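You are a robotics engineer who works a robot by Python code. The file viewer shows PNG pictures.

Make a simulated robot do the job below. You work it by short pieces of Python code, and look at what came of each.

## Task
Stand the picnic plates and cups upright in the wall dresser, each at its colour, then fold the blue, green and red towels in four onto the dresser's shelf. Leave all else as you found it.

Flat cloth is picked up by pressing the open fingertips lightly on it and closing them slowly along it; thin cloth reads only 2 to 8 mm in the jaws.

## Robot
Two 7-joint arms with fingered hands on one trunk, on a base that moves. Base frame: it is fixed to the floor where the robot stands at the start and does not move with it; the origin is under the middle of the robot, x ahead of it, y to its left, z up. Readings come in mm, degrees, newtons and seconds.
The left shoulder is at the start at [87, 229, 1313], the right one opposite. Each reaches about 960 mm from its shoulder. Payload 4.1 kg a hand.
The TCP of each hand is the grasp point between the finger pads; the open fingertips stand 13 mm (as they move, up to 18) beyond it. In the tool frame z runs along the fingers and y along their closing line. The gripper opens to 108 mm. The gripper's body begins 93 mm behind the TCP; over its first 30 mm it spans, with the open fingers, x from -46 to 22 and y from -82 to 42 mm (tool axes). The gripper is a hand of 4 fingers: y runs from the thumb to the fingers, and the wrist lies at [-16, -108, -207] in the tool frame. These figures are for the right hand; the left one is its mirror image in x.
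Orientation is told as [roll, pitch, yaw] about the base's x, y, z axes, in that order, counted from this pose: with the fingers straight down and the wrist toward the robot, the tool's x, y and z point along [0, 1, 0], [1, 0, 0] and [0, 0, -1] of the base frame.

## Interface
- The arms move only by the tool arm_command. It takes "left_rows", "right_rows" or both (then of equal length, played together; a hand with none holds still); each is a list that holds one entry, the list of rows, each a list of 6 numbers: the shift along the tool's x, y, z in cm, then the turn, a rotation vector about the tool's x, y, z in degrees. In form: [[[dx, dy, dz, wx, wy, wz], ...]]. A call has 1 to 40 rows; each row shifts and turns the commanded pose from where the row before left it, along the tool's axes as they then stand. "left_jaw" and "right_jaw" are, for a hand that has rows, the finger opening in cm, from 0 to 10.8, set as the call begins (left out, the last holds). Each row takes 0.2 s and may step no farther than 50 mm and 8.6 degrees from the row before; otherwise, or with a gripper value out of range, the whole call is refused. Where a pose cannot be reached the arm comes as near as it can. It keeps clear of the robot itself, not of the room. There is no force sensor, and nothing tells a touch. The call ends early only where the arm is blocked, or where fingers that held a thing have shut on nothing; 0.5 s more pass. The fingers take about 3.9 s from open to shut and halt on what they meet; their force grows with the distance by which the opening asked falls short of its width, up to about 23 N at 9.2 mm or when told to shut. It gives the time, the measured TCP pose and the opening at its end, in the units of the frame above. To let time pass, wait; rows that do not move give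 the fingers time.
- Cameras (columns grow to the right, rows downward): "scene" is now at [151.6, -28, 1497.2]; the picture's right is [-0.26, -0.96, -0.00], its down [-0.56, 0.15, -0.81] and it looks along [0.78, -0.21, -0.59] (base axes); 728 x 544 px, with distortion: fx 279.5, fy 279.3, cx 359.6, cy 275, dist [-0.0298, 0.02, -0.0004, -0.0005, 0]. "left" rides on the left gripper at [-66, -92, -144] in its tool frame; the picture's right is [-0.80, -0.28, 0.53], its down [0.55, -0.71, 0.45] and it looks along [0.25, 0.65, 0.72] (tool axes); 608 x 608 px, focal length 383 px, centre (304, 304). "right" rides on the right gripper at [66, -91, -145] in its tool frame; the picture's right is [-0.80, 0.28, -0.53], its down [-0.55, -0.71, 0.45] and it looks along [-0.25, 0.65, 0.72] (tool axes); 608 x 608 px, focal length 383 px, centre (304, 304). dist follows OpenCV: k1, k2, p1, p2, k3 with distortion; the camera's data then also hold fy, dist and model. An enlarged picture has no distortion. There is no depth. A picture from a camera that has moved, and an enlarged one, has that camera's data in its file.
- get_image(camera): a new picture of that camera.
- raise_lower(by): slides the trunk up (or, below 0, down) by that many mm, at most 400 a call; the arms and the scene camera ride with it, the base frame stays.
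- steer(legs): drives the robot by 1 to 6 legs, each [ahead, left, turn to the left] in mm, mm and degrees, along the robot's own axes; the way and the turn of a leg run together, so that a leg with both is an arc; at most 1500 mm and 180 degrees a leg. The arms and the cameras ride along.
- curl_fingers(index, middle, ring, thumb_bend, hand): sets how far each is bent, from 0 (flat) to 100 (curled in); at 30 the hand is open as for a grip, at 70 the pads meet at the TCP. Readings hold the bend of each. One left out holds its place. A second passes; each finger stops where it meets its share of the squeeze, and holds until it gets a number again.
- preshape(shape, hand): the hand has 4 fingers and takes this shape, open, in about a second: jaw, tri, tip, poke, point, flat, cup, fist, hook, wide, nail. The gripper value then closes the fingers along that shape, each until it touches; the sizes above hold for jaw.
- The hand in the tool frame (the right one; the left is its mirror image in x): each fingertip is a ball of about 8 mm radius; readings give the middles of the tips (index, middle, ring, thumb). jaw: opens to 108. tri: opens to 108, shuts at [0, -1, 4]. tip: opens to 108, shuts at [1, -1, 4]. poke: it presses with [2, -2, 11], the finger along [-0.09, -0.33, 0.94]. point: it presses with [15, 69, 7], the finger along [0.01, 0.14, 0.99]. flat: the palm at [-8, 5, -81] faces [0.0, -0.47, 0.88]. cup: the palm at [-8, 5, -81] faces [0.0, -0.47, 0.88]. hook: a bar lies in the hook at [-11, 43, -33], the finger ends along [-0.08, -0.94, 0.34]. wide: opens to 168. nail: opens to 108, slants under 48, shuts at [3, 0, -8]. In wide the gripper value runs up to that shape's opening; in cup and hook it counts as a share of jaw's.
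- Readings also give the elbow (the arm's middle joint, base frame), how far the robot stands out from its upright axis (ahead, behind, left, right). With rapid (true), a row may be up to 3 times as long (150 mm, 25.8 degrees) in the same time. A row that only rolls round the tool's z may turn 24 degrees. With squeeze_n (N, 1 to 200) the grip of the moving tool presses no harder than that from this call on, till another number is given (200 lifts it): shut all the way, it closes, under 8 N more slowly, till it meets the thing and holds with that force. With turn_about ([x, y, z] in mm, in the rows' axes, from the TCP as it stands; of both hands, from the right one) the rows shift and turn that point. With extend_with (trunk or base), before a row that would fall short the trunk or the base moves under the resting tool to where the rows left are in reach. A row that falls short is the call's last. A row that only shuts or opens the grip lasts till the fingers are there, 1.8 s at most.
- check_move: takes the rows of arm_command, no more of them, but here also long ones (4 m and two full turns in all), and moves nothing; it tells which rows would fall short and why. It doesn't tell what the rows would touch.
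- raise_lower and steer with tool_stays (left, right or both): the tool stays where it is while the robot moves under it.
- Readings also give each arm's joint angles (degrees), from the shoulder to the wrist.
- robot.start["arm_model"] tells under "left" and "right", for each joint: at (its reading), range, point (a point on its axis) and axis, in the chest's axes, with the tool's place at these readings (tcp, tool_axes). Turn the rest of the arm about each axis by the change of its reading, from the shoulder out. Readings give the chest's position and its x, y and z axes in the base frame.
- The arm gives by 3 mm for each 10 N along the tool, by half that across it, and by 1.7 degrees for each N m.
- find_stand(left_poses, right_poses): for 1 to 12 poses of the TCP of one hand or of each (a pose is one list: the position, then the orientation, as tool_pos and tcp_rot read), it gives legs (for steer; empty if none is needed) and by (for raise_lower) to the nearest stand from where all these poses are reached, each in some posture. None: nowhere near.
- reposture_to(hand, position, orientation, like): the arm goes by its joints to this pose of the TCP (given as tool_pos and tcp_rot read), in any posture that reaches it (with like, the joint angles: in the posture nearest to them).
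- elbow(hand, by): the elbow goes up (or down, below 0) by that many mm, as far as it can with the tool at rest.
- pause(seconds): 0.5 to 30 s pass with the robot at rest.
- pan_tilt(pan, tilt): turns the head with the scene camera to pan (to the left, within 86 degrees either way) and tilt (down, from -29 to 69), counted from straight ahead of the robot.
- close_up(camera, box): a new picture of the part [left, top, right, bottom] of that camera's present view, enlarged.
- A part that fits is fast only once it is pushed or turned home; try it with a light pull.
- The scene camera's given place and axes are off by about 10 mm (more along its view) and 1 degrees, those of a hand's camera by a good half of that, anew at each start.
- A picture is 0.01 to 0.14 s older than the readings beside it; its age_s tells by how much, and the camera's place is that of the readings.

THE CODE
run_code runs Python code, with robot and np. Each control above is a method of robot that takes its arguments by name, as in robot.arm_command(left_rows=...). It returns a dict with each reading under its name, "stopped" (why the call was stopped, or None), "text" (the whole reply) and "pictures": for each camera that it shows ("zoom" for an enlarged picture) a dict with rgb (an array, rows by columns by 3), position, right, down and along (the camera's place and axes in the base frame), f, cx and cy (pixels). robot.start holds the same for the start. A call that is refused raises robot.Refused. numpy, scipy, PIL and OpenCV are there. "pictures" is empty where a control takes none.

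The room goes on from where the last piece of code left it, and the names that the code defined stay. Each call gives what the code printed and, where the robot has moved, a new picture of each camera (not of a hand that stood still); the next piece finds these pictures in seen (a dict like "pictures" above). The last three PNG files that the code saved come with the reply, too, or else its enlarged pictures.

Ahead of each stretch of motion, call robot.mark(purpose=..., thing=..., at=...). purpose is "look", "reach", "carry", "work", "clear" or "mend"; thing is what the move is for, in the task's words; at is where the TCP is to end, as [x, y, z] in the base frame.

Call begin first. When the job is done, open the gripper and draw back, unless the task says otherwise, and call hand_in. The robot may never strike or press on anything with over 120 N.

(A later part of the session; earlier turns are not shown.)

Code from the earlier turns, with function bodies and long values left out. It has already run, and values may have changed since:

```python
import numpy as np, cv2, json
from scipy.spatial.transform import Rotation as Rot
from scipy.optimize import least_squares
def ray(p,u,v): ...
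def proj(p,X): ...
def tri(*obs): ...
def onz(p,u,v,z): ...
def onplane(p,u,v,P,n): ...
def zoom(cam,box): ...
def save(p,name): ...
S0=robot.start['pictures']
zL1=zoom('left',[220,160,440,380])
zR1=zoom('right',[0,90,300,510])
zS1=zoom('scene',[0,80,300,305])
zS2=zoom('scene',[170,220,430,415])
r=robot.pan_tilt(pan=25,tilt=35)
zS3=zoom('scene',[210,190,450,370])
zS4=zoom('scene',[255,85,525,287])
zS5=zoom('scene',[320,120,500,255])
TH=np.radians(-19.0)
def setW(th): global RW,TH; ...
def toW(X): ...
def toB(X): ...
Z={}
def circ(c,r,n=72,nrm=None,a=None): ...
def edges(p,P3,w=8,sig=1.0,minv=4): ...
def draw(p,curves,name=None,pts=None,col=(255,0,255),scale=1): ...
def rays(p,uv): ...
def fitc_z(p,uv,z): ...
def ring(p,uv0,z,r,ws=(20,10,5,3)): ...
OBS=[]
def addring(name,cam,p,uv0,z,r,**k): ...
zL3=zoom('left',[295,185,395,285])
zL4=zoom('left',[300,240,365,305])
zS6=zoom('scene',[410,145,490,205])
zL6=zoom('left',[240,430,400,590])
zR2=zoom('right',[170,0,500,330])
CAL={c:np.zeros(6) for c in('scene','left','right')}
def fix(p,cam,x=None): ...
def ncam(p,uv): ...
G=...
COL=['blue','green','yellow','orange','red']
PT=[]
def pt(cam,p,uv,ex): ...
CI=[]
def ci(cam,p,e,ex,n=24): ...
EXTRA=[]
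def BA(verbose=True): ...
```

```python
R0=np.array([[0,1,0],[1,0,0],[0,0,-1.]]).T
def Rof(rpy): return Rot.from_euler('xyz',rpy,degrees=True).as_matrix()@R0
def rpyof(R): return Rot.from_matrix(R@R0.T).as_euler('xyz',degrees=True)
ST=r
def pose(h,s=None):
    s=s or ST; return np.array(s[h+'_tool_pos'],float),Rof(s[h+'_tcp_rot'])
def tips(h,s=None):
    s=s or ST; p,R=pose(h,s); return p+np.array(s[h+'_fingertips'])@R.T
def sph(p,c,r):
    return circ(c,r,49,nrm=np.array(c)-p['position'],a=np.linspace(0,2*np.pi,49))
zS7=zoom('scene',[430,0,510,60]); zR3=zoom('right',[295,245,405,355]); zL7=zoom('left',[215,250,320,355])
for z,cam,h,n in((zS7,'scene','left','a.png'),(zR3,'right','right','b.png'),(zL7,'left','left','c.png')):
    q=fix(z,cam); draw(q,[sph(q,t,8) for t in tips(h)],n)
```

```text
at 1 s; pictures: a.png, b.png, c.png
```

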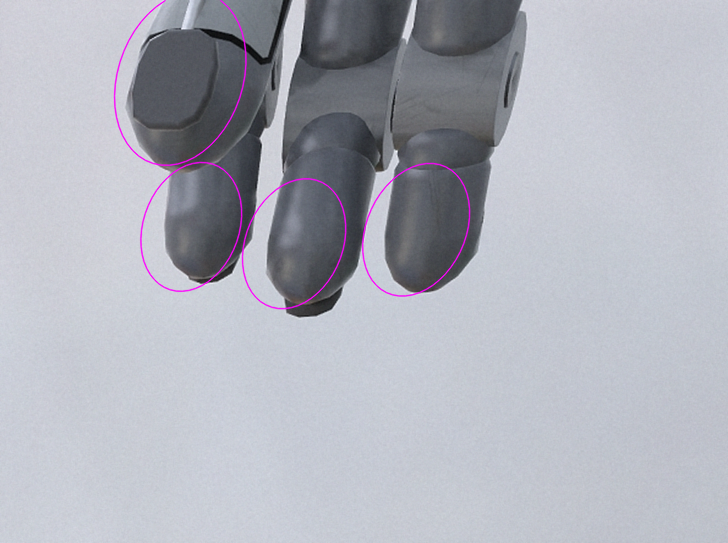

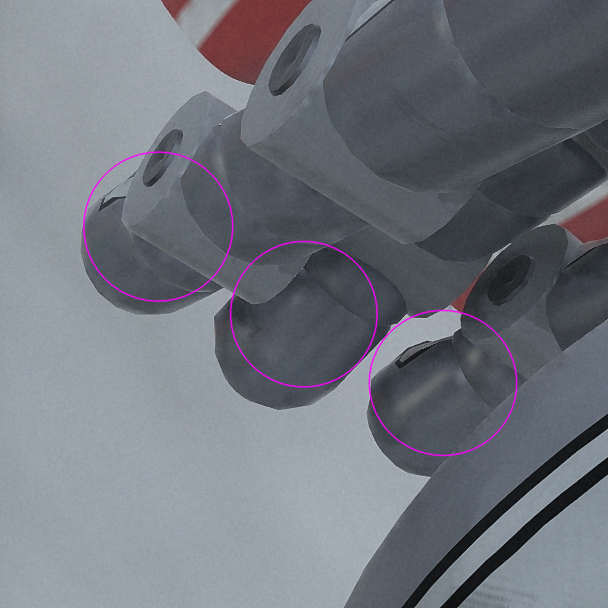

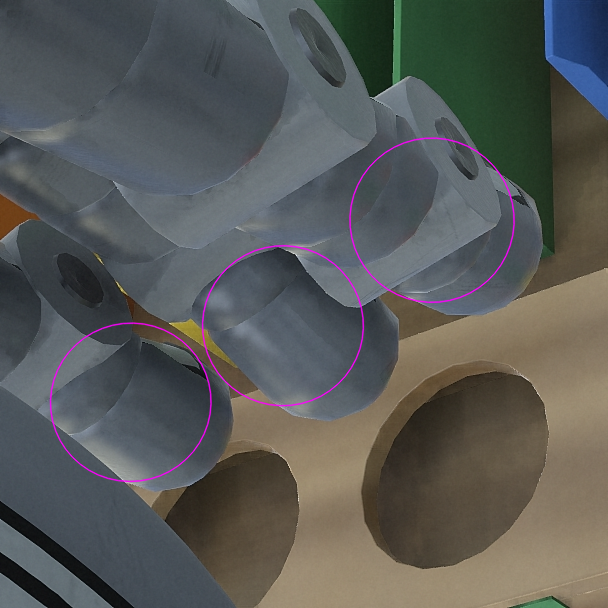

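```python
AM=robot.start['arm_model']
def rotm(a,t):
    K=np.array([[0,-a[2],a[1]],[a[2],0,-a[0]],[-a[1],a[0],0]]);return np.eye(3)+np.sin(t)*K+(1-np.cos(t))*K@K
for h in AM:
    m=AM[h]; m['_a']=np.array(m['axis'],float); m['_a']/=np.linalg.norm(m['_a'],axis=1)[:,None]; m['_p']=np.array(m['point'],float)
    m['_lo'],m['_hi']=np.array(m['range']).T; m['_at']=np.array(m['at']); 
    u_,_,v_=np.linalg.svd(np.array(m['tool_axes']).T); m['_R']=u_@v_
def fk(h,q):
    m=AM[h];R=np.eye(3);t=np.zeros(3);P=[];A=[]
    for i in range(7):
        a=m['_a'][i];p=m['_p'][i];P.append(R@p+t);A.append(R@a)
        Ri=rotm(a,np.radians(q[i]-m['_at'][i]));t=t+R@(p-Ri@p);R=R@Ri
    return R@np.array(m['tcp'])+t,R@m['_R'],np.array(P),np.array(A)
def chest(s=None):
    s=s or ST; return np.array(s['chest position'],float),np.array(s['chest axes'],float).T
def chestW(u,v,z=1279.,yaw=0):
    return toB([u,v,z]),RW@rotm([0,0,1],np.radians(yaw))
QN={'left':np.array([30,30,-20,80,0,0,0.]),'right':np.array([30,30,-20,80,0,0,0.])}
def ik(h,p,R,q0,ch,it=40,ns=0.15):
    m=AM[h];c,C=ch;p=C.T@(p-c);R=C.T@R;q=np.array(q0,float);mid=(m['_lo']+m['_hi'])/2;rg=(m['_hi']-m['_lo'])/2
    for k in range(it):
        x,X,P,A=fk(h,q);e=np.r_[(p-x)/300,Rot.from_matrix(R@X.T).as_rotvec()]
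        J=np.r_[np.cross(A,x-P).T/300,A.T];Ji=J.T@np.linalg.inv(J@J.T+1e-3*np.eye(6))
        n=np.linalg.norm(e); 
        if n>.4: e*=.4/n
        g=-((q-mid)/rg)**3*(ns if k<it-5 else 0)
        dq=Ji@e+(np.eye(7)-Ji@J)@g;q=np.clip(q+np.degrees(dq),m['_lo']+1,m['_hi']-1)
    x,X,P,A=fk(h,q)
    return q,np.linalg.norm(p-x)+300*np.linalg.norm(Rot.from_matrix(R@X.T).as_rotvec()),toW(P@C.T+c)
def margin(h,q): m=AM[h];return np.minimum(q-m['_lo'],m['_hi']-q).min()
# orientation in the wall frame: yaw about z, pitch (fingers swing forward from straight down), roll about the forward axis
def Rw(yaw=0,pitch=0,roll=0):
    return RW@Rot.from_euler('z',yaw,degrees=True).as_matrix()@Rot.from_euler('y',-pitch,degrees=True).as_matrix()@R0@Rot.from_euler('z',roll,degrees=True).as_matrix()
def Ryz(y,z):
    z=np.array(z,float);z/=np.linalg.norm(z);y=np.array(y,float);y-=z*(y@z);y/=np.linalg.norm(y);return RW@np.stack([np.cross(y,z),y,z],1)
rng=np.random.default_rng(0)
def sols(h,pW,R,ch,n=12):
    out=[];m=AM[h]
    for i in range(n):
        q0=np.r_[rng.uniform([0,10,-60,40],[90,70,30,110]),rng.uniform([-120,-90,-120],[120,90,120])]
        q,e,P=ik(h,toB(pW),R,q0,ch,60)
        if e<2 and not any(abs(q-o[0]).max()<25 for o in out): out.append((q,P))
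    return out
ch=chestW(100,380)
for h,p,R in [('right',[557,49,975],Rw(0,0)),('right',[807,455,1290],Rw(0,0)),('left',[807,805,1290],Rw(0,0)),('right',[450,210,920],Rw(0,55))]:
    print(h,p)
    for q,P in sols(h,p,R,ch): print('  ',q,'elbow',P[3],'m',round(margin(h,q)))
for h in AM:
    P=AM[h]['_p'];print(h,np.linalg.norm(np.diff(P,axis=0),axis=1))
sc0,le0,ri0=fix(S0['scene'],'scene'),fix(S0['left'],'left'),fix(S0['right'],'right');zr2=fix(zR2,'right')
for n,a,b in [('g front br',(373,166),(205,347)),('g back br',(376,158),(229,336)),('g top r',(382,61),(386,137)),('r bl',(397,170),(245,407)),('r tl',(404,61),(437,191))]:
    X,e=tri((sc0,*a),(zr2,*b));print(n,toW(X),e)
```

```text
right [557, 49, 975]
   [  30.5   88.4  -42.5  131.4 -131.4   59.  -116.2] elbow [ 269.4 -229.8 1282.1] m 13
   [   6.6   14.5   29.5  134.1 -153.4  109.7  171. ] elbow [240.9  32.4 919. ] m 1
   [ -64.6  138.5   39.5  127.7 -143.2   37.9  -77.2] elbow [ 351.1 -135.5 1453.8] m 1
right [807, 455, 1290]
   [106.7  29.4 -75.3  84.4  73.2 -84.5  78.7] elbow [ 548.3  136.1 1434.6] m 31
   [  84.1    5.1  -28.9   77.    27.  -113.2   52.9] elbow [ 559.3  235.8 1261.5] m 2
   [  82.7  -11.2   -5.6   70.2   -3.3 -114.    32.9] elbow [ 523.9  320.9 1233.3] m 1
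   [ 115.6   29.   -87.2   59.8  -91.2   73.9 -123.1] elbow [ 527.7  154.8 1483.5] m 41
left [807, 805, 1290]
   [ 80.1  78.1 -55.8  93.6  80.5 -76.1  35.5] elbow [ 395.8  928.3 1374.4] m 39
   [  91.9   79.2  -72.9   69.4  -85.8   69.  -167.9] elbow [ 393.   918.7 1412.2] m 4
   [103.    5.9  84.3  71.1 -59.7 -94.5 -49.8] elbow [ 557.7  544.5 1377.7] m 20
right [450, 210, 920]
   [-17.4  43.6 -59.2 122.8 -93.4 -63.1 106.4] elbow [ 69.2 -99.1 995.8] m 21
   [-53.1  -4.9 -28.3 138.1  23.8   1.6 -41.9] elbow [-113.4  226.4 1018.8] m 6
   [-53.6 -10.4 -24.8 127.5 -30.2  11.5  11. ] elbow [-102.3  259.8 1020.5] m 12
left [ 73.6 114.9 269.9 110.2 233.8  55. ]
right [ 73.6 114.8 269.8 110.2 233.8  54.9]
g front br [ 953.    37.7 1295.5] [0.4, 0.4]
g back br [ 968.    30.  1313.4] [0.3, 0.3]
g top r [ 957.2   21.5 1531. ] [0.6, 0.6]
r bl [ 949.2  -29.  1286.7] [0.9, 0.9]
r tl [ 963.5  -29.5 1530.8] [0.8, 0.8]
at 1 s; pictures: none, as the robot has not moved
```

```python
from scipy.spatial.transform import Slerp
def Rc(h,yaw=0,tilt=0,pitch=0):
    # mirrored for the two hands: yaw>0 turns inward, tilt>0 rolls the index side up (about the closing line)
    s=1 if h=='right' else -1
    return Rw(s*yaw,pitch)@Rot.from_euler('y',s*tilt,degrees=True).as_matrix()
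def mixp(a,b,t):
    return a[0]+(b[0]-a[0])*t, a[1]@Rot.from_rotvec(Rot.from_matrix(a[1].T@b[1]).as_rotvec()*t).as_matrix()
def ang(A,B): return np.degrees(Rot.from_matrix(A.T@B).magnitude())
def plan(start,wps,vmax=46,wmax=8.0,acc=0.4,n=None):
    """wps: (posW,R[,speed mm/row[,blend mm]]) ; returns poses in base frame, one per row"""
    K=[(np.array(start[0],float),start[1])];V=[];B=[0]
    for w in wps:
        K.append((toB(w[0]),K[-1][1] if w[1] is None else w[1]));V.append(w[2] if len(w)>2 and w[2] else vmax);B.append(w[3] if len(w)>3 else 60)
    B[-1]=0;L=[max(np.linalg.norm(K[i+1][0]-K[i][0]),ang(K[i][1],K[i+1][1])*2,1e-3) for i in range(len(V))]
    D=[K[0]];S=[]
    for i in range(len(V)):
        t0=min(B[i]/L[i],.5);t1=1-min(B[i+1]/L[i],.5)
        for t in np.linspace(t0,t1,25)[1:]: D.append(mixp(K[i],K[i+1],t));S.append(V[i])
        if i<len(V)-1 and B[i+1]>0:
            a=D[-1];b=mixp(K[i+1],K[i+2],min(B[i+1]/L[i+1],.5))
            for t in np.linspace(0,1,21)[1:]: D.append(mixp(mixp(a,K[i+1],t),mixp(K[i+1],b,t),t));S.append(V[i]+(V[i+1]-V[i])*t)
    dp=np.array([np.linalg.norm(D[i+1][0]-D[i][0]) for i in range(len(S))]);da=np.array([ang(D[i][1],D[i+1][1]) for i in range(len(S))])
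    c=np.maximum(np.maximum(dp/vmax,da/wmax),1e-6);lim=np.minimum(1,c/np.maximum(dp/np.array(S),1e-9))
    v=np.r_[0.05,np.minimum(lim[:-1],lim[1:]),0.05]
    for i in range(len(c)): v[i+1]=min(v[i+1],np.sqrt(v[i]**2+2*acc*c[i]))
    for i in range(len(c)-1,-1,-1): v[i]=min(v[i],np.sqrt(v[i+1]**2+2*acc*c[i]))
    T=np.r_[0,np.cumsum(c/((v[1:]+v[:-1])/2))];N=max(int(np.ceil(T[-1])),n or 1)
    out=[]
    for t in np.linspace(0,T[-1],N+1)[1:]:
        i=min(np.searchsorted(T,t,side='right')-1,len(c)-1);out.append(mixp(D[i],D[i+1],(t-T[i])/(T[i+1]-T[i])))
    return out
def rows_of(start,poses):
    p,R=start;rows=[]
    for q,Q in poses:
        rows.append([float(x) for x in np.r_[R.T@(q-p)/10,np.degrees(Rot.from_matrix(R.T@Q).as_rotvec())]]);p,R=q,Q
    return rows
def sim(h,poses,q0,ch,show=4):
    q=np.array(q0,float);log=[]
    for i,(p,R) in enumerate(poses):
        q,e,P=ik(h,p,R,q,ch,8,0.08);log.append((q,e,P))
        if show and (i%show==0 or i==len(poses)-1): print(i,toW(p).round(),q.round(),'e',round(e),'m',round(margin(h,q)),'elb',P[3].round(),'wr',P[5].round())
    return log
def best(h,p,R,ch):
    o=sols(h,p,R,ch,8); return ' | '.join(f'{q.round()} m{margin(h,q):.0f}' for q,P in sorted(o,key=lambda a:-margin(h,a[0]))[:2])
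ch=chestW(90,400)
for nm,h,p,R in [('blue cup','right',[557,49,972],Rc('right',-30,35)),('orange cup','right',[956,34,972],Rc('right',-45,35)),('blue hole','right',[807,455,1290],Rc('right',0,35)),('orange hole','right',[807,718,1340],Rc('right',0,35)),
   ('red cup','left',[943,518,972],Rc('left',-35,50)),('red hole','left',[807,805,1290],Rc('left',-35,50)),
   ('edge R','right',[455,210,920],Rc('right',20,0,58)),('edge L','left',[455,560,920],Rc('left',20,0,58))]:
    print(nm,best(h,p,R,ch))
```

```text
blue cup [  -9.   85.  -10.  129. -141.   40.  -80.] m15 | [-17.  69. -16. 139.  16. -50. 103.] m5
orange cup [ 46.  40. -36.  67.  28. -51.  89.] m63 | [ 44.  23.  -5.  64.  13. -58.  66.] m46
blue hole [ 80.  35. -46.  98.  59. -75.  86.] m40 | [  69.    5.  -11.   93.   31. -101.   61.] m14
orange hole [110.   7. -69.  55.  72. -59.  91.] m30 | [ 115.    5.  -78.   27.  -80.   54. -118.] m25
red cup [ 40.  12. -20.  73.   7. -49.  86.] m35 | [  64.   40.  -64.   65. -146.   34.  -66.] m18
red hole [  76.   91.  -68.   86.  -81.   36. -113.] m56 | [ 103.   92. -105.   87.  -69.   25. -118.] m42
edge R [ -3.  64. -67. 120. -99. -58. 131.] m24 | [-42.  13. -18. 124. -32.  16.  34.] m20
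edge L [ -3.  59. -69. 121. -97. -57. 125.] m23 | [-42.  11. -23. 125. -30.  13.  27.] m19
at 1 s; pictures: none, as the robot has not moved
```

```python
CMD={h:pose(h) for h in('left','right')}
def upd(r,show=True):
    global ST
    ST=r
    if r.get('stopped'): print('STOPPED:',r['stopped'])
    if show: status()
    return r
def status():
    x,y,a=ST['robot x, y, heading']
    print('t',ST['time_s'],'base',toW([x,y,0])[:2],round(a-np.degrees(TH),1),'chest z',ST['chest position'][2],'out',ST['stands out'])
    for h in('left','right'):
        p,R=pose(h);print(' ',h,toW(p),'err',toW(p-CMD[h][0]),round(ang(R,CMD[h][1]),1),'gap',ST[h+'_finger_gap'],'q',np.round(ST[h+'_joint angles']).astype(int).tolist(),'elb',toW(ST[h+'_elbow']).round())
def resync(*hs):
    for h in hs or('left','right'): CMD[h]=pose(h)
def leg_to(u,v,yaw=0):
    x,y,a=ST['robot x, y, heading'];d=toB([u,v,0])[:2]-[x,y];a=np.radians(a);t=TH+np.radians(yaw)-a
    d=np.array([[np.cos(a),np.sin(a)],[-np.sin(a),np.cos(a)]])@d
    if abs(t)>1e-4: d=np.linalg.solve(np.array([[np.sin(t),np.cos(t)-1],[1-np.cos(t),np.sin(t)]])/t,d)
    return [float(d[0]),float(d[1]),float(np.degrees(t))]
def pic(cam): return robot.get_image(camera=cam)['pictures'][cam]
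lg=leg_to(80,400);print(lg)
robot.mark(purpose='reach',thing='picnic cups',at=toB([80+452,400-326,1554]).tolist())
r=robot.steer(legs=[lg]);ST=r;resync();upd(r)
r=robot.pan_tilt(pan=0,tilt=33);upd(r,False)
```

```text
[145.07614962308358, 382.17445892550535, -19.236694918823318]
t 4.7 base [ 74.8 400.3] 0.2 chest z 1279.2 out [730.0, 290.0, 410.0, 600.0]
  left [ 722.1  516.6 1571.4] err [0. 0. 0.] 0.0 gap 107.6 q [129, 50, -72, 74, 95, -98, 54] elb [ 422.  737. 1576.]
  right [ 530.    75.1 1554.5] err [0. 0. 0.] 0.0 gap 108.0 q [144, 88, -90, 85, -72, 102, -151] elb [ 252. -126. 1542.]
at 6 s; pictures: scene, right, left
```

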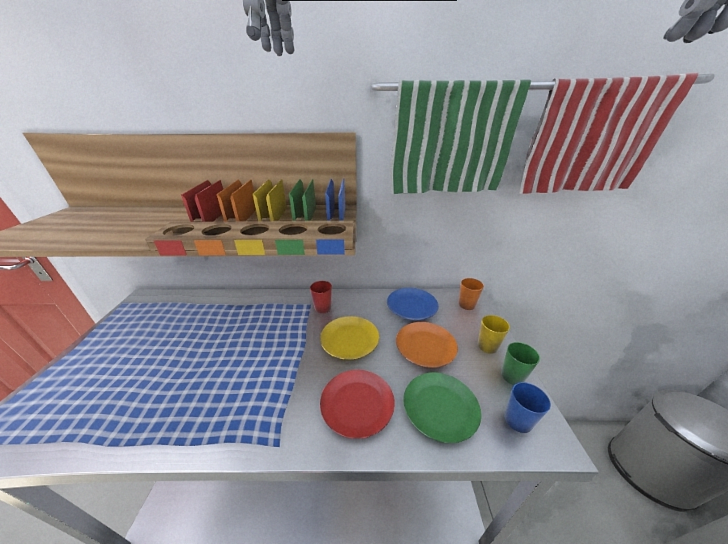

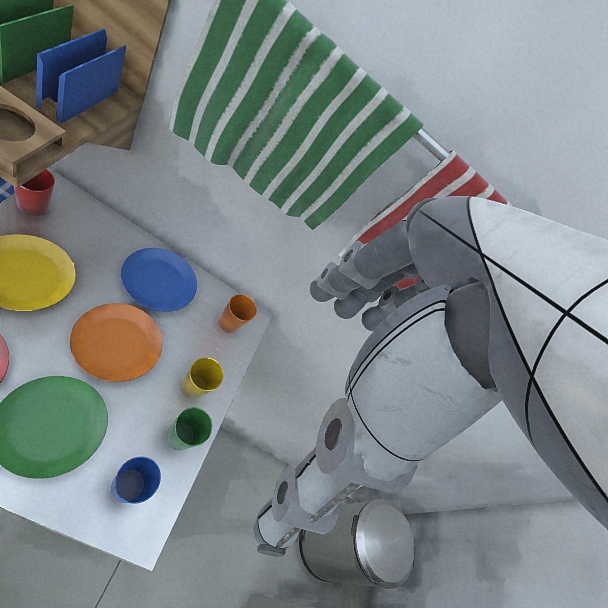

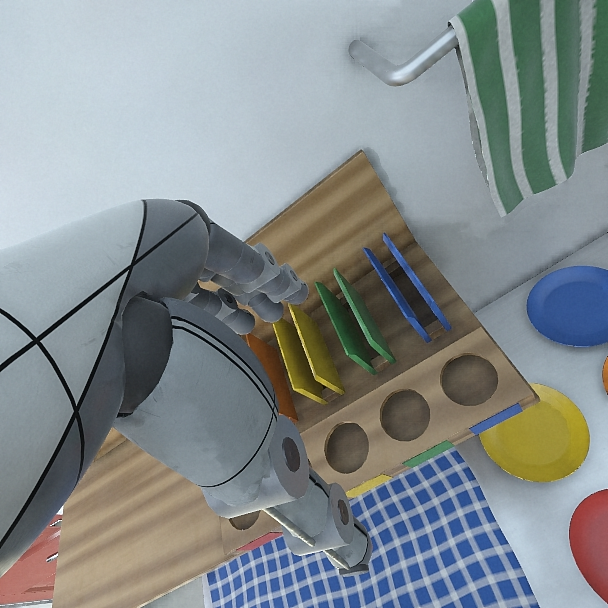

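```python
def zoomW(cam,XW,half):
    # enlarged picture about a point of the wall frame; half = half width in mm
    p=fix(pic(cam),cam);X=toB(XW);q=proj(p,X)[0];H,Wd=p['rgb'].shape[:2]
    w=max(p['f']*half/((X-p['position'])@p['along']),Wd/12);w=min(w,Wd/2);hh=w*H/Wd
    cx=np.clip(q[0],w,Wd-w);cy=np.clip(q[1],hh,H-hh)
    return zoom(cam,[cx-w,cy-hh,cx+w,cy+hh])
def ev(ex): return np.array(eval(ex,{},G),float)
def addcirc(cam,p,ex,n=20,ws=(14,6,3),add=True):
    u,v,z,r_=ev(ex);q=fix(p,cam);c=toB([u,v,z]);rr=r_
    for w in ws:
        e=edges(q,circ(c,rr,90),w);x,res=fitc_z(q,e,z);c=np.array([x[0],x[1],z]);rr=x[2]
    P=np.array([onz(q,a,b,z) for a,b in e]);d=abs(np.linalg.norm(P-c,axis=1)-rr);e=e[d<max(.5,3*res)]
    print(cam,ex,'d',(toW(c)-[u,v,z])[:2],'dr',round(rr-r_,1),'res',round(res,2),len(e))
    if add and abs(rr-r_)<2 and res<.6: ci(cam,p,e,ex,n)
    return toW(c),rr
def PL(c): return f'P{c}u,P{c}v,zp,rp'
def CU(c): return f'C{c}u,C{c}v,zc,rc'
def HO(c): return f'uh,vh+{COL.index(c)}*pitch,zh,rh'
for cam,exs in [('scene',[PL(c) for c in COL]+[HO(c) for c in COL]),('right',[PL('blue'),PL('orange'),PL('green')]),('left',[HO('blue'),HO('green'),HO('yellow'),PL('blue')])]:
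    for ex in exs:
        a=ev(ex);addcirc(cam,zoomW(cam,a[:3],a[3]*1.5),ex,ws=(25,10,4) if ex[0]=='P' or cam!='scene' else (7,5,3))
zA=zoomW('left',[950,500,1280],150);zB=zoomW('right',[950,460,1270],130);zC=zoomW('scene',[900,560,1270],190)
def dresser():
    g=G;cs=[]
    for k in range(5):
        v=g['vh']+k*g['pitch'];cs.append(circ(toB([g['uh'],v,g['zh']]),g['rh'],a=np.linspace(0,2*np.pi,40)))
        for s in(-1,1):
            w=v+s*g['wd'];cs.append(toB([[g['ud0'],w,g['zs']],[g['ud0'],w,g['zd']],[g['ud1'],w,g['zd']],[g['ud1'],w,g['zs']]]))
    cs.append(toB([[g['us'],g['vs0'],g['zs']],[g['ub'],g['vs0'],g['zs']],[g['ub'],g['vs1'],g['zs']],[g['us'],g['vs1'],g['zs']],[g['us'],g['vs0'],g['zs']]]))
    return cs
for z,cam,n in((zA,'left','a.png'),(zB,'right','b.png'),(zC,'scene','c.png')): save(z,n)
```

```text
scene Pblueu,Pbluev,zp,rp d [-0.8  4.5] dr 0.2 res 0.16 84
scene Pgreenu,Pgreenv,zp,rp d [-1.1  4.3] dr 0.1 res 0.08 87
scene Pyellowu,Pyellowv,zp,rp d [-0.8  4.1] dr 0.3 res 0.13 89
scene Porangeu,Porangev,zp,rp d [-0.8  4.2] dr 0.1 res 0.12 89
scene Predu,Predv,zp,rp d [-1.   3.8] dr 0.1 res 0.11 84
scene uh,vh+0*pitch,zh,rh d [-0.3  3.7] dr -0.0 res 0.18 84
scene uh,vh+1*pitch,zh,rh d [-0.5  3.5] dr 0.1 res 0.19 87
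scene uh,vh+2*pitch,zh,rh d [-0.5  3.6] dr 0.1 res 0.18 87
scene uh,vh+3*pitch,zh,rh d [-0.2  3.9] dr 0.1 res 0.21 88
scene uh,vh+4*pitch,zh,rh d [0. 4.] dr 0.1 res 0.21 90
right Pblueu,Pbluev,zp,rp d [-0.6  4.5] dr 0.3 res 0.08 87
right Porangeu,Porangev,zp,rp d [-0.8  4.2] dr 0.3 res 0.13 80
right Pgreenu,Pgreenv,zp,rp d [-1.5  4.4] dr 0.4 res 0.08 72
left uh,vh+0*pitch,zh,rh d [-0.2  4.7] dr 0.2 res 0.12 82
left uh,vh+1*pitch,zh,rh d [-0.3  4.4] dr 0.1 res 0.11 84
left uh,vh+2*pitch,zh,rh d [-0.4  4. ] dr 0.1 res 0.11 84
left Pblueu,Pbluev,zp,rp d [-0.7  4.7] dr 0.1 res 0.09 61
at 6 s; pictures: a.png, b.png, c.png
```

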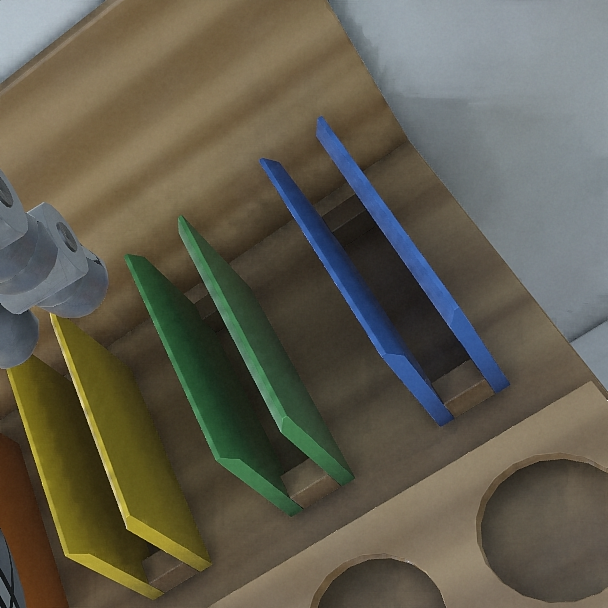

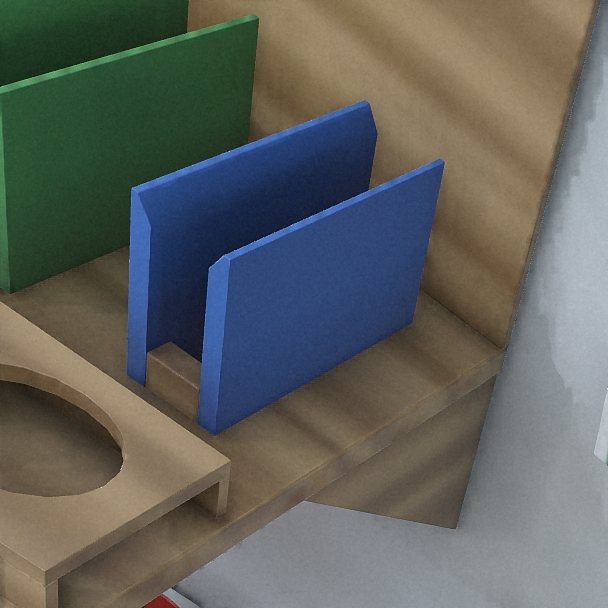

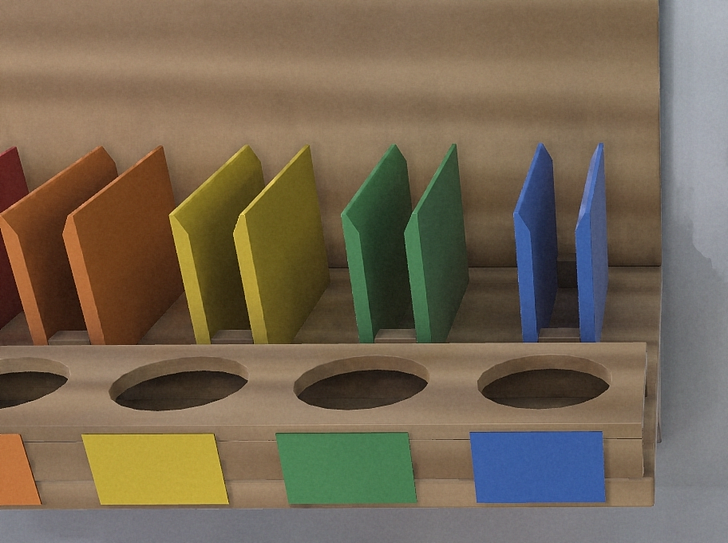

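```python
for uv,ex in [((509,385),'ud0,vh-wd,zs'),((457,306),'ud0,vh-wd,zd'),((383,355),'ud0,vh+wd,zd'),((442,427),'ud0,vh+wd,zs'),((322,116),'ud1,vh-wd,zd'),((260,159),'ud1,vh+wd,zd'),((355,478),'ud0,vh+pitch-wd,zs'),((291,517),'ud0,vh+pitch+wd,zs'),((216,460),'ud0,vh+pitch+wd,zd'),((125,256),'ud1,vh+pitch+wd,zd'),((213,564),'ud0,vh+2*pitch-wd,zs'),((66,555),'ud0,vh+2*pitch+wd,zd'),((591,380),'ur1,vr0,zh'),((409,140),'ub,vs0,zs')]: pt('left',zA,uv,ex)
for uv,ex in [((216,434),'ud0,vh-wd,zs'),((230,260),'ud0,vh-wd,zd'),((132,189),'ud0,vh+wd,zd'),((127,375),'ud0,vh+wd,zs'),((444,161),'ud1,vh-wd,zd'),((365,100),'ud1,vh+wd,zd'),((413,323),'ud1,vh-wd,zs'),((503,349),'ub,vs0,zs'),((231,462),'ur1,vr0,zh'),((45,571),'us,vr0,zh'),((259,17),'ud1,vh+pitch-wd,zd'),((147,353),'ud0,vh+wi,zst')]: pt('right',zB,uv,ex)
for uv,ex in [((514,214),'ud0,vh+wd,zd'),((341,214),'ud0,vh+pitch+wd,zd'),((169,214),'ud0,vh+2*pitch+wd,zd'),((604,143),'ud1,vh-wd,zd'),((163,146),'ud1,vh+3*pitch-wd,zd'),((646,343),'ur1,vr0,zh'),((660,266),'ub,vs0,zs')]: pt('scene',zC,uv,ex)
BA()
zD=zoomW('right',[465,-57,900],100);zE=zoomW('scene',[465,-57,900],90);zF=zoomW('right',[700,30,950],220)
save(zD,'a.png');save(zE,'b.png');save(zF,'c.png')
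```

```text
scene [6.06, 5.52, -8.32, 0.23, -0.53, 0.12] [0.61, 2.29, 1.61, 0.03, 0.04, 0.02]
left [-3.37, -2.81, 5.82, -0.35, -0.24, 0.22] [1.53, 1.24, 2.17, 0.05, 0.06, 0.04]
right [-1.61, 2.18, -2.32, 0.46, -0.41, -0.01] [1.58, 1.5, 2.11, 0.07, 0.07, 0.05]
th=-19.0(0.0), zt=895.5(3.1), zp=915.3(2.8), rp=84.8(0.1), zc=985.8(3.0), rc=33.3(0.1), zh=1244.9(2.8), rh=32.3(0.1), uh=814.8(0.4), vh=459.6(0.7), pitch=88.1(0.1), zs=1217.4(2.8), zd=1302.1(2.8), ud0=895.1(0.5), ud1=1034.4(0.6), wd=19.1(0.1), wi=11.5(0.2), zch=1292.3(2.8), ub=1060.3(0.7), us=766.3(0.6), vs0=407.2(0.8), vs1=1295.4(2.1), ur1=862.5(0.5), vr0=411.7(0.8), ut0=466.8(0.7), ut1=1064.5(1.7), vt0=-58.2(0.7), vt1=1242.5(2.9), zb=1416.6(2.9), zst=1234.7(2.9), ust=908.6(0.9), Pblueu=958.4(0.4), Pbluev=223.1(0.7), Porangeu=778.9(0.4), Porangev=211.4(0.6), Pyellowu=805.7(0.5), Pyellowv=427.2(0.7), Predu=602.8(0.4), Predv=403.2(0.6), Pgreenu=593.3(0.3), Pgreenv=212.9(0.6), Credu=952.8(0.9), Credv=522.5(1.0), Corangeu=965.7(0.9), Corangev=34.3(0.8), Cyellowu=779.7(0.7), Cyellowv=33.9(0.7), Cgreenu=678.0(0.6), Cgreenv=8.3(0.7), Cblueu=562.9(0.5), Cbluev=49.0(0.6), b1u=509.0(0.7), b1v=561.9(1.1), b2u=971.3(2.1), b2v=569.0(1.8)
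pt scene ud0,vh-wd,zd [ 1.6 -2.2 -0.1]
pt right ut1,vt0,zt [ 0.  -3.1  0. ]
at 6 s; pictures: a.png, b.png, c.png
```

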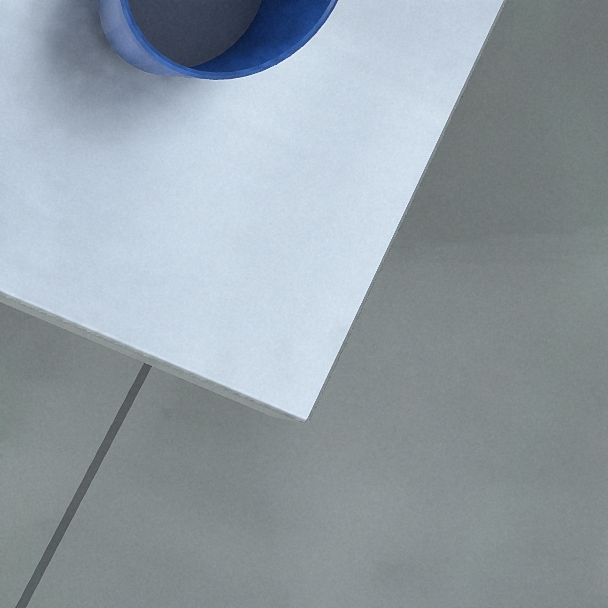

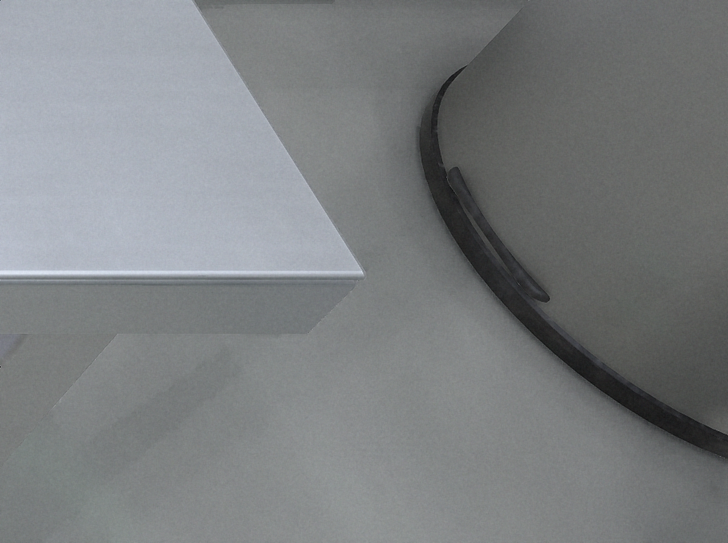

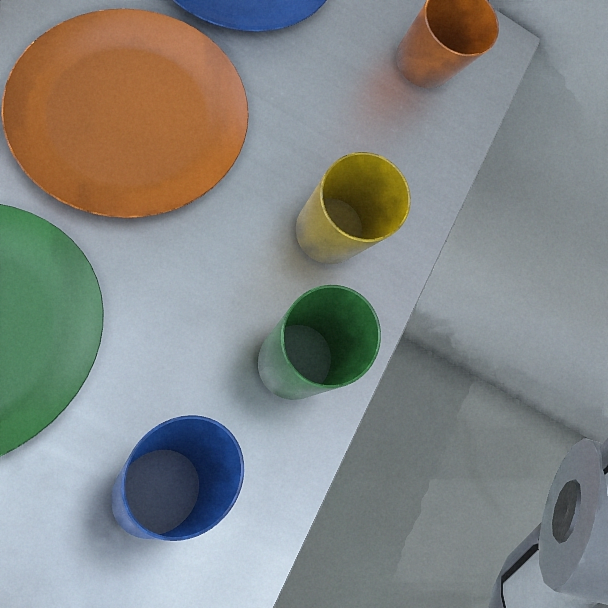

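```python
pt('right',zD,(307,420),'ut0,vt0,zt');pt('scene',zE,(364,274),'ut0,vt0,zt')
ch=chest()
def cupW(c): return np.array([G['C'+c+'u'],G['C'+c+'v'],G['zc']])
def holeW(c): return np.array([G['uh'],G['vh']+COL.index(c)*G['pitch'],G['zs']+G['zc']-G['zt']])
up=np.array([0,0,1.]);eu=np.array([1.,0,0]);evv=np.array([0,1.,0])
for t in (25,40):
  print('tilt',t)
  for c,y in (('blue',-10),('green',-25),('yellow',-35),('orange',-45)):
    print(c,best('right',cupW(c)-22*up,Rc('right',y,t),ch),'||',best('right',holeW(c)+30*up,Rc('right',0,t),ch))
for y,t in((-35,50),(-20,45),(0,45),(-50,45)): print('red',y,t,best('left',cupW('red')-22*up,Rc('left',y,t),ch),'||',best('left',holeW('red')+30*up,Rc('left',y,t),ch))
```

```text
tilt 25
blue [  15.   93.  -37.  119. -119.   27. -113.] m25 | [ -8.  73. -16. 135.  37. -48.  74.] m9 || [ 107.   39.  -76.   63.  -87.   62. -121.] m51 | [104.  40. -72.  88.  79. -65.  85.] m50
green [  31.   83.  -44.  104. -123.   38. -105.] m40 | [  52.   88.  -71.  105. -125.   31.  -94.] m39 || [ 111.   27.  -76.   52.  -88.   62. -119.] m50 | [ 98.  23. -56.  76.  65. -78.  82.] m37
yellow [ 23.  36. -12. 103.  21. -76.  68.] m39 | [  55.   73.  -64.   91. -129.   45.  -89.] m35 || [107.  12. -63.  60.  69. -71.  82.] m35 | [ 115.   13.  -80.   34.  -83.   61. -123.] m32
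orange [ 51.  26. -17.  53.  15. -60.  69.] m49 | [ 54.  15.   9.  49.  -3. -60.  54.] m38 || 
tilt 40
blue [  -9.   81.  -17.  110.  -85.   20. -152.] m20 | [-13.  80. -19. 129.  40. -23.  80.] m15 || [  99.   43.  -68.   69.  -87.   52. -115.] m57 | [ 81.  31. -39.  92.  60. -76.  83.] m39
green [  3.  66. -20. 117.  39. -39.  84.] m27 | [  3.  41.   2. 117.  43. -62.  57.] m27 || [ 104.   33.  -73.   61.  -87.   50. -111.] m56 | [ 93.  29. -57.  85.  64. -64.  92.] m51
yellow [ 17.  43. -14. 105.  28. -58.  78.] m39 | [  90.   71. -139.   93.  -35.  -22. -147.] m8 || [ 92.  11. -45.  71.  52. -72.  87.] m34
orange [ 44.  26. -12.  60.  18. -50.  72.] m49 | [  76.   50. -104.   44.  -88.   14.  -97.] m42 || [103.   1. -53.  51.  59. -62.  87.] m24 | [ 111.    3.  -68.   24.  -88.   52. -120.] m22
red -35 50 [ 42.  12. -20.  68.   8. -45.  85.] m35 | [  65.   38.  -66.   59. -143.   29.  -69.] m21 || [  68.   86.  -48.   79.  -85.   48. -117.] m55 | [ 51.  76. -20. 101.  68. -63.  87.] m43
red -20 45 [ 48.  22. -30.  65.  34. -43.  68.] m45 | [  66.   38.  -73.   46.  -88.   18. -130.] m42 || [ 74.  85. -52.  91.  98. -51.  62.] m53 | [ 54.  65.  -8.  90.  76. -78.  60.] m37
red 0 45 [ 58.  25. -32.  49.  74. -44.  25.] m47 | [  78.   33. -121.   44.   37.   23.  133.] m26 || [ 64.  64. -12.  71.  94. -83.  33.] m32 | [ 103.   26.   93.   51.  -35. -110.  -21.] m5
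red -50 45 [ 44.   6. -18.  64. -12. -56.  99.] m29 | [  81.   34.  -93.   60. -143.   44.  -37.] m21 || [  84.   87.  -62.   85. -103.   57.  -90.] m58 | [ 62.  80. -37. 106.  58. -70. 109.] m38
at 6 s; pictures: none, as the robot has not moved
```

```python
def chk(h,wps,start=None):
    st=start or CMD[h];ps=[];R=st[1]
    for w in wps:
        R=R if w[1] is None else w[1];ps.append((toB(w[0]),R))
    r=robot.check_move(**{h+'_rows':[rows_of(st,ps)]});print(r['text'][:900]);return r
def move(left=None,right=None,lj=None,rj=None,show=True,sync=True,**kw):
    W={'left':left,'right':right};P={h:plan(CMD[h],w) for h,w in W.items() if w}
    N=max(len(p) for p in P.values())
    for h in P:
        if len(P[h])<N: P[h]=plan(CMD[h],W[h],n=N) if sync else P[h]+[P[h][-1]]*(N-len(P[h]))
    return play(P,lj,rj,show,**kw)
def play(P,lj=None,rj=None,show=True,**kw):
    N=len(next(iter(P.values())));k=int(np.ceil(N/40));cut=np.linspace(0,N,k+1).round().astype(int)
    for a,b in zip(cut[:-1],cut[1:]):
        args=dict(kw)
        for h in P: args[h+'_rows']=[rows_of(CMD[h],P[h][a:b])]
        if a==0:
            if lj is not None: args['left_jaw']=lj/10
            if rj is not None: args['right_jaw']=rj/10
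        r=robot.arm_command(**args)
        for h in P: CMD[h]=P[h][b-1]
        upd(r,False)
        if r['stopped']:
            print(r['text'][:600]);status();resync(*P);raise RuntimeError('stopped')
    if show: print('rows',N);status()
    return r
def hold(n=3,lj=None,rj=None,hands=None,**kw):
    hs=hands or [h for h,j in(('left',lj),('right',rj)) if j is not None]
    return play({h:[CMD[h]]*n for h in hs},lj,rj,**kw)
Rg=Rc('right',-15,30);Rp=Rc('right',0,35)
c=cupW('blue')
w=[(c+90*up-10*eu,Rg),(c-22*up,Rg),(c+120*up,Rg),([640,330,1350],Rp),(holeW('blue')+40*up,Rp),(holeW('blue')-22*up,Rp)]
r=chk('right',w);print({k:v for k,v in r.items() if k not in ST})
_=sim('right',plan(CMD['right'],w),ST['right_joint angles'],chest())
```

```text
every row is in reach
right fingertips at the last pose, as now bent (base frame): [[980.0, 160.0, 1289.0], [976.0, 145.0, 1278.0], [970.0, 129.0, 1271.0], [860.0, 186.0, 1281.0]]
{'every row is in reach': '', 'right fingertips at the last pose, as now bent (base frame)': [[980.0, 160.0, 1289.0], [976.0, 145.0, 1278.0], [970.0, 129.0, 1271.0], [860.0, 186.0, 1281.0]]}
0 [ 531.   72. 1541.] [ 140.   89.  -87.   87.  -73.  101. -150.] e 0 m 14 elb [ 254. -134. 1531.] wr [ 423.   54. 1748.]
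4 [ 539.   64. 1380.] [ 118.  106.  -81.  112.  -75.   79. -137.] e 0 m 32 elb [ 201. -189. 1446.] wr [ 423.   20. 1578.]
8 [ 547.   55. 1198.] [  93.  115.  -89.  126.  -86.   44. -127.] e 0 m 18 elb [ 147. -200. 1414.] wr [ 421.  -15. 1382.]
12 [ 558.   49. 1017.] [  69.  104.  -94.  126. -129.   19.  -88.] e 0 m 18 elb [ 216. -206. 1386.] wr [ 423.  -36. 1188.]
16 [ 573.   87. 1139.] [  76.  108.  -83.  126.  -96.   30. -113.] e 0 m 18 elb [ 193. -202. 1407.] wr [ 441.   -5. 1309.]
20 [ 610.  221. 1256.] [  88.   90.  -68.  121.  -90.   50. -104.] e 0 m 23 elb [ 312. -173. 1411.] wr [ 490.  106. 1420.]
24 [ 675.  355. 1349.] [  99.   66.  -65.  101.  -88.   60. -104.] e 0 m 43 elb [ 438.  -74. 1437.] wr [ 567.  224. 1509.]
28 [ 813.  459. 1326.] [ 100.   42.  -70.   69.  -89.   56. -116.] e 0 m 56 elb [ 521.   60. 1415.] wr [ 705.  327. 1486.]
30 [ 815.  460. 1286.] [  98.   42.  -72.   71.  -91.   52. -114.] e 0 m 58 elb [ 524.   54. 1398.] wr [ 707.  328. 1446.]
at 6 s; pictures: scene
```

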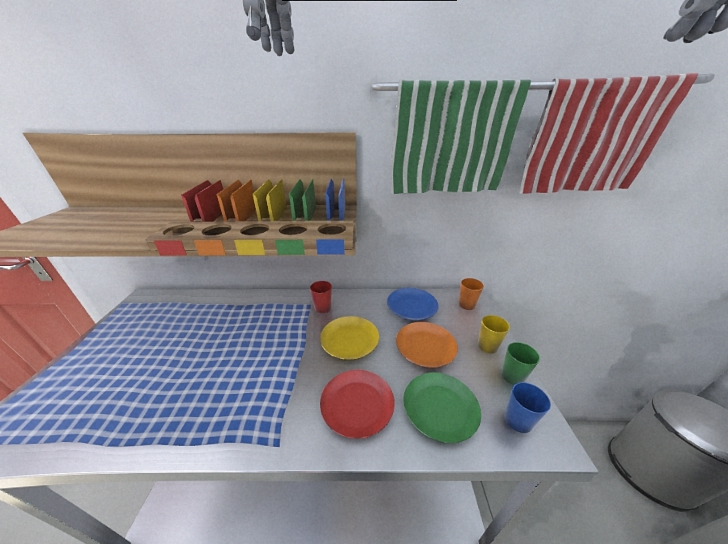

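```python
def cupgrip(h,top,R,dz=22):
    off=np.array([-2. if h=='right' else 2.,0,3.5]); return top-dz*up-toW(R@off)
RgL=Rc('left',-35,48)
gL=cupgrip('left',cupW('red'),RgL);zL=toW(RgL[:,2])
wL=[([640,600,1370],Rc('left',-10,15),0,120),([680,630,1090],RgL,0,120),(gL-95*zL,RgL)]
chk('left',wL+[(gL,RgL),(gL+40*up,RgL),([640,680,1080],RgL),([660,790,1350],Rc('left',-35,35)),(holeW('red'),Rc('left',-35,35))])
_=sim('left',plan(CMD['left'],wL+[(gL,RgL)]),ST['left_joint angles'],chest(),3)
```

```text
every row is in reach
left fingertips at the last pose, as now bent (base frame): [[1095.0, 511.0, 1310.0], [1090.0, 526.0, 1300.0], [1087.0, 543.0, 1293.0], [973.0, 492.0, 1303.0]]
0 [ 721.  517. 1562.] [127.  51. -72.  76.  95. -98.  55.] e 0 m 17 elb [ 427.  745. 1570.] wr [ 612.  535. 1769.]
3 [ 680.  559. 1465.] [118.  68. -70. 106.  95. -89.  75.] e 0 m 26 elb [ 398.  854. 1520.] wr [ 567.  593. 1668.]
6 [ 653.  598. 1343.] [103.  83. -70. 130.  84. -74.  95.] e 0 m 14 elb [ 347.  937. 1455.] wr [ 525.  653. 1532.]
9 [ 662.  617. 1214.] [ 79.  88. -74. 142.  49. -60. 123.] e 0 m 2 elb [ 323.  976. 1380.] wr [ 507.  687. 1374.]
12 [ 718.  619. 1098.] [ 53.  77. -70. 131.  16. -55. 143.] e 0 m 13 elb [ 350.  972. 1263.] wr [ 539.  693. 1230.]
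15 [ 837.  597. 1050.] [ 51.  58. -64. 106.  18. -50. 133.] e 0 m 38 elb [ 414.  910. 1182.] wr [ 654.  670. 1177.]
18 [936. 547. 993.] [ 53.  39. -60.  78.  18. -42. 122.] e 0 m 50 elb [ 469.  806. 1124.] wr [ 753.  619. 1119.]
20 [952. 523. 968.] [ 52.  32. -56.  70.  15. -40. 118.] e 0 m 54 elb [ 475.  766. 1100.] wr [ 769.  596. 1094.]
at 6 s; pictures: scene
```

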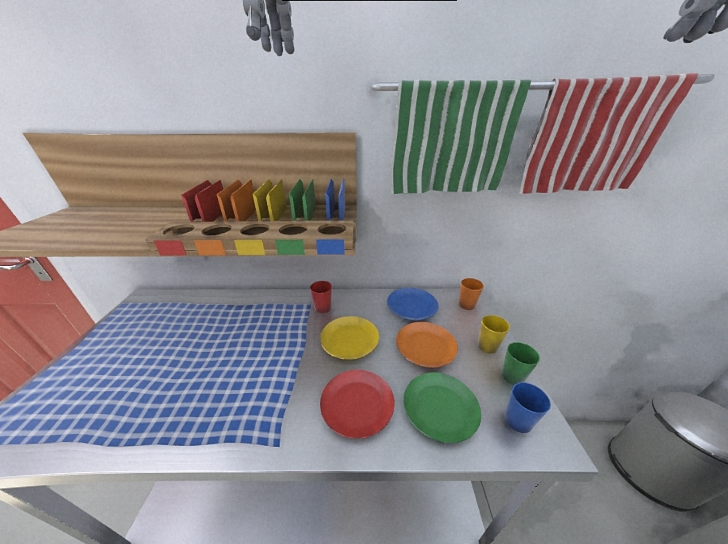

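```python
def handpts(h,gap):
    y=gap/2+8;P=[]
    for x,z in((9,4),(-10,4),(-28,0)):
        a=np.array([x*.9-4,28,-82]);b=np.array([x,y,z]);k=12-gap*.04
        P+=[[*b,8],[*(a*.25+b*.75+[0,k*.7,0]),9.5],[*(a*.55+b*.45+[0,k,0]),11],[*a,14]]
    P+=[[-4,-y,3,8],[-5,-y-4,-25,11],[-5,-(y*.6+32),-60,14],[-5,-58,-110,24],[-12,0,-108,34],[-14,-35,-130,42],[-16,-76,-162,42],[-16,-108,-207,55],[66,-91,-145,22]]
    P=np.array(P,float)
    if h=='left': P[:,0]*=-1
    return P
def boxes():
    g=G;B={'table':([g['ut0'],g['vt0'],g['zt']-45],[g['ut1'],g['vt1'],g['zt']]),'shelf':([g['us'],g['vs0'],g['zs']-18],[1075,g['vs1'],g['zs']]),
     'back':([g['ub'],g['vs0'],g['zs']],[1075,g['vs1'],g['zb']]),'wall':([1075,-2000,0],[1200,2000,2500]),'cuprail':([g['us'],g['vr0'],g['zs']],[g['ur1'],862,g['zh']]),
     'brR':([940,g['vs0']+3,1110],[1075,g['vs0']+25,1200]),'brL':([940,g['vs1']-25,1110],[1075,g['vs1']-3,1200]),'rail':([962,-390,1508],[986,375,1532])}
    for k in range(5):
        v=g['vh']+k*g['pitch'];B['div%d'%k]=([g['ud0'],v-19,g['zs']],[g['ud1'],v+19,g['zd']])
    B.update(XB);return B
XB={}
def clear(h,poses,gap=108,lim=25,arm=True):
    H=handpts(h,gap);out={};q=np.array(ST[h+'_joint angles']);ch=chest();mm=99;me=0
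    for i,(p,R) in enumerate(poses):
        X=toW(p+H[:,:3]@R.T);rr=H[:,3]
        if arm:
            q,e,P=ik(h,p,R,q,ch,8,.08);mm=min(mm,margin(h,q));me=max(me,e)
            t=np.linspace(0,1,6)[:,None];X=np.r_[X,P[3]+(P[5]-P[3])*t];rr=np.r_[rr,[62]*6]
        for n,(lo,hi) in boxes().items():
            d=np.linalg.norm(np.maximum(np.maximum(np.array(lo)-X,X-hi),0),axis=1)-rr
            if d.min()<min(lim,out.get(n,(1e9,))[0]): out[n]=(round(float(d.min())),'row',i,'part',int(d.argmin()))
    print(h,'rows',len(poses),'near:',out,'margin',round(mm),'ikerr',round(me),'qend',q.round())
wL=[([660,680,1370],Rc('left',-10,15),0,120),([690,680,1080],RgL,0,120),(gL-95*zL,RgL)]
RgR=Rc('right',-15,30);gR=cupgrip('right',cupW('blue'),RgR);zR=toW(RgR[:,2])
wR=[(gR-100*zR,RgR)]
clear('left',plan(CMD['left'],wL+[(gL,RgL)]));clear('right',plan(CMD['right'],wR+[(gR,RgR)]))
```

```text
left rows 21 near: {'shelf': (-7, 'row', 16, 'part', 20), 'cuprail': (11, 'row', 16, 'part', 20)} margin 7 ikerr 0 qend [ 52.  32. -57.  70.  15. -40. 119.]
right rows 16 near: {} margin 14 ikerr 0 qend [  57.   99.  -85.  124. -144.   21.  -75.]
at 6 s; pictures: none, as the robot has not moved
```

```python
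zh_=zL*[1,1,0];zh_/=np.linalg.norm(zh_)
preL=gL-100*zh_+22*up
wL=[([660,680,1370],Rc('left',-10,15),0,120),([690,690,1010],RgL,0,130),(preL,RgL)]
clear('left',plan(CMD['left'],wL+[(gL,RgL)]))
robot.mark(purpose='reach',thing='red cup and blue cup',at=toB(preL).tolist())
r=move(left=wL,right=wR)
```

```text
left rows 22 near: {'cuprail': (24, 'row', 9, 'part', 0)} margin 8 ikerr 0 qend [ 52.  31. -55.  70.  15. -40. 117.]
rows 20
t 11.1 base [ 76.6 399.9] -0.0 chest z 1279.2 out [880.0, 290.0, 560.0, 680.0]
  left [892.9 606.3 991.1] err [-1.8  0.9  1.5] 0.2 gap 107.6 q [58, 55, -78, 89, 12, -36, 143] elb [ 444.  882. 1192.]
  right [ 549.3    1.5 1055.5] err [-0.6  0.8  1.1] 0.2 gap 108.0 q [102, 114, -130, 120, -90, 14, -135] elb [ 150. -206. 1394.]
at 11 s; pictures: scene, right, left
```

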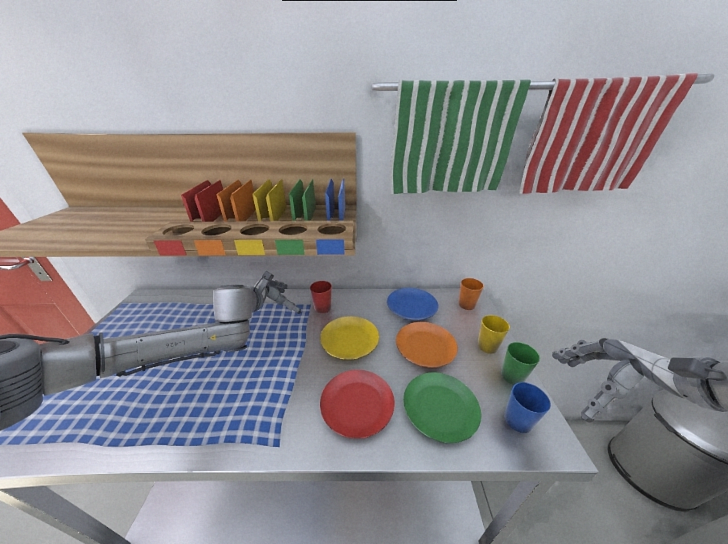

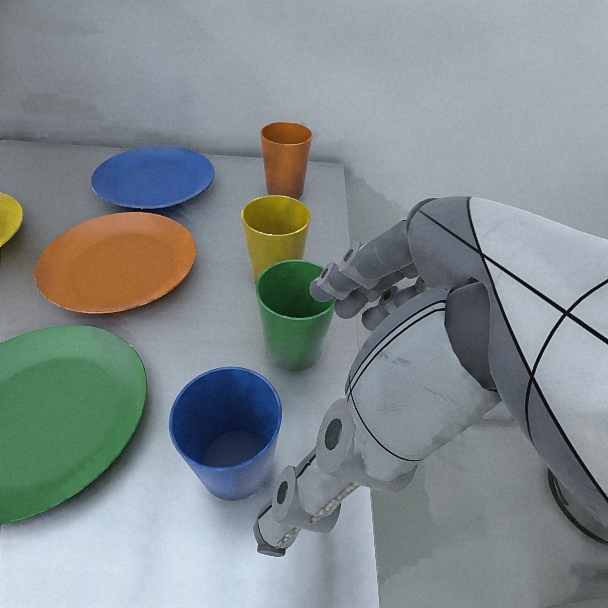

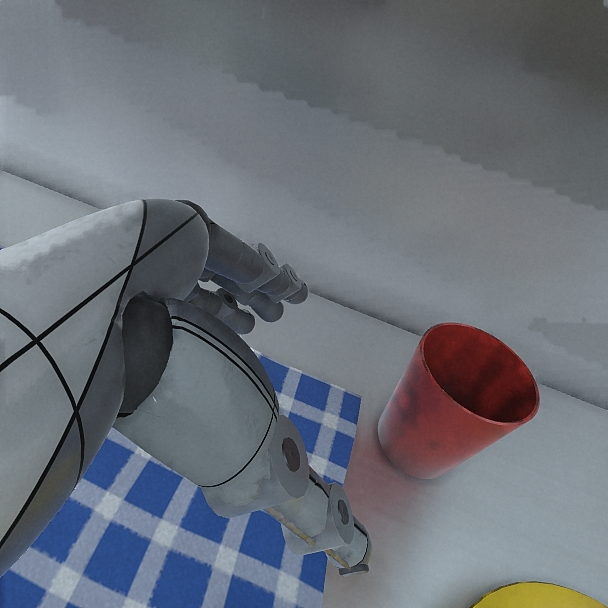

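```python
for cam,exs in [('right',[PL('blue'),PL('orange'),CU('blue'),CU('orange')]),('left',[CU('red')]),('scene',[CU(c) for c in COL])]:
    for ex in exs:
        a=ev(ex);addcirc(cam,zoomW(cam,a[:3],a[3]*1.5),ex,ws=(16,8,4))
z1=zoom('scene',[540,300,728,440]);z2=zoom('scene',[190,250,330,355]);z3=zoomW('right',[600,200,905],110)
save(z1,'a.png');save(z2,'b.png');save(zoomW('right',[770,200,905],110),'c.png')
```

```text
right Pblueu,Pbluev,zp,rp d [3.4 2.7] dr 1.0 res 0.46 78
right Porangeu,Porangev,zp,rp d [2.1 2.6] dr 0.7 res 0.28 80
right Cblueu,Cbluev,zc,rc d [1.7 1.5] dr 0.7 res 0.2 73
right Corangeu,Corangev,zc,rc d [3.5 1.8] dr 0.8 res 0.11 77
left Credu,Credv,zc,rc d [ 1.7 -1.9] dr 0.6 res 0.09 75
scene Cblueu,Cbluev,zc,rc d [-0.2 -0.8] dr 0.5 res 0.27 75
scene Cgreenu,Cgreenv,zc,rc d [-0.4  0.6] dr -0.3 res 0.12 67
scene Cyellowu,Cyellowv,zc,rc d [-0.8  0.1] dr -0.0 res 0.37 87
scene Corangeu,Corangev,zc,rc d [-0.2 -0. ] dr 0.1 res 0.31 79
scene Credu,Credv,zc,rc d [0.6 0.6] dr 0.6 res 0.24 73
at 11 s; pictures: a.png, b.png, c.png
```

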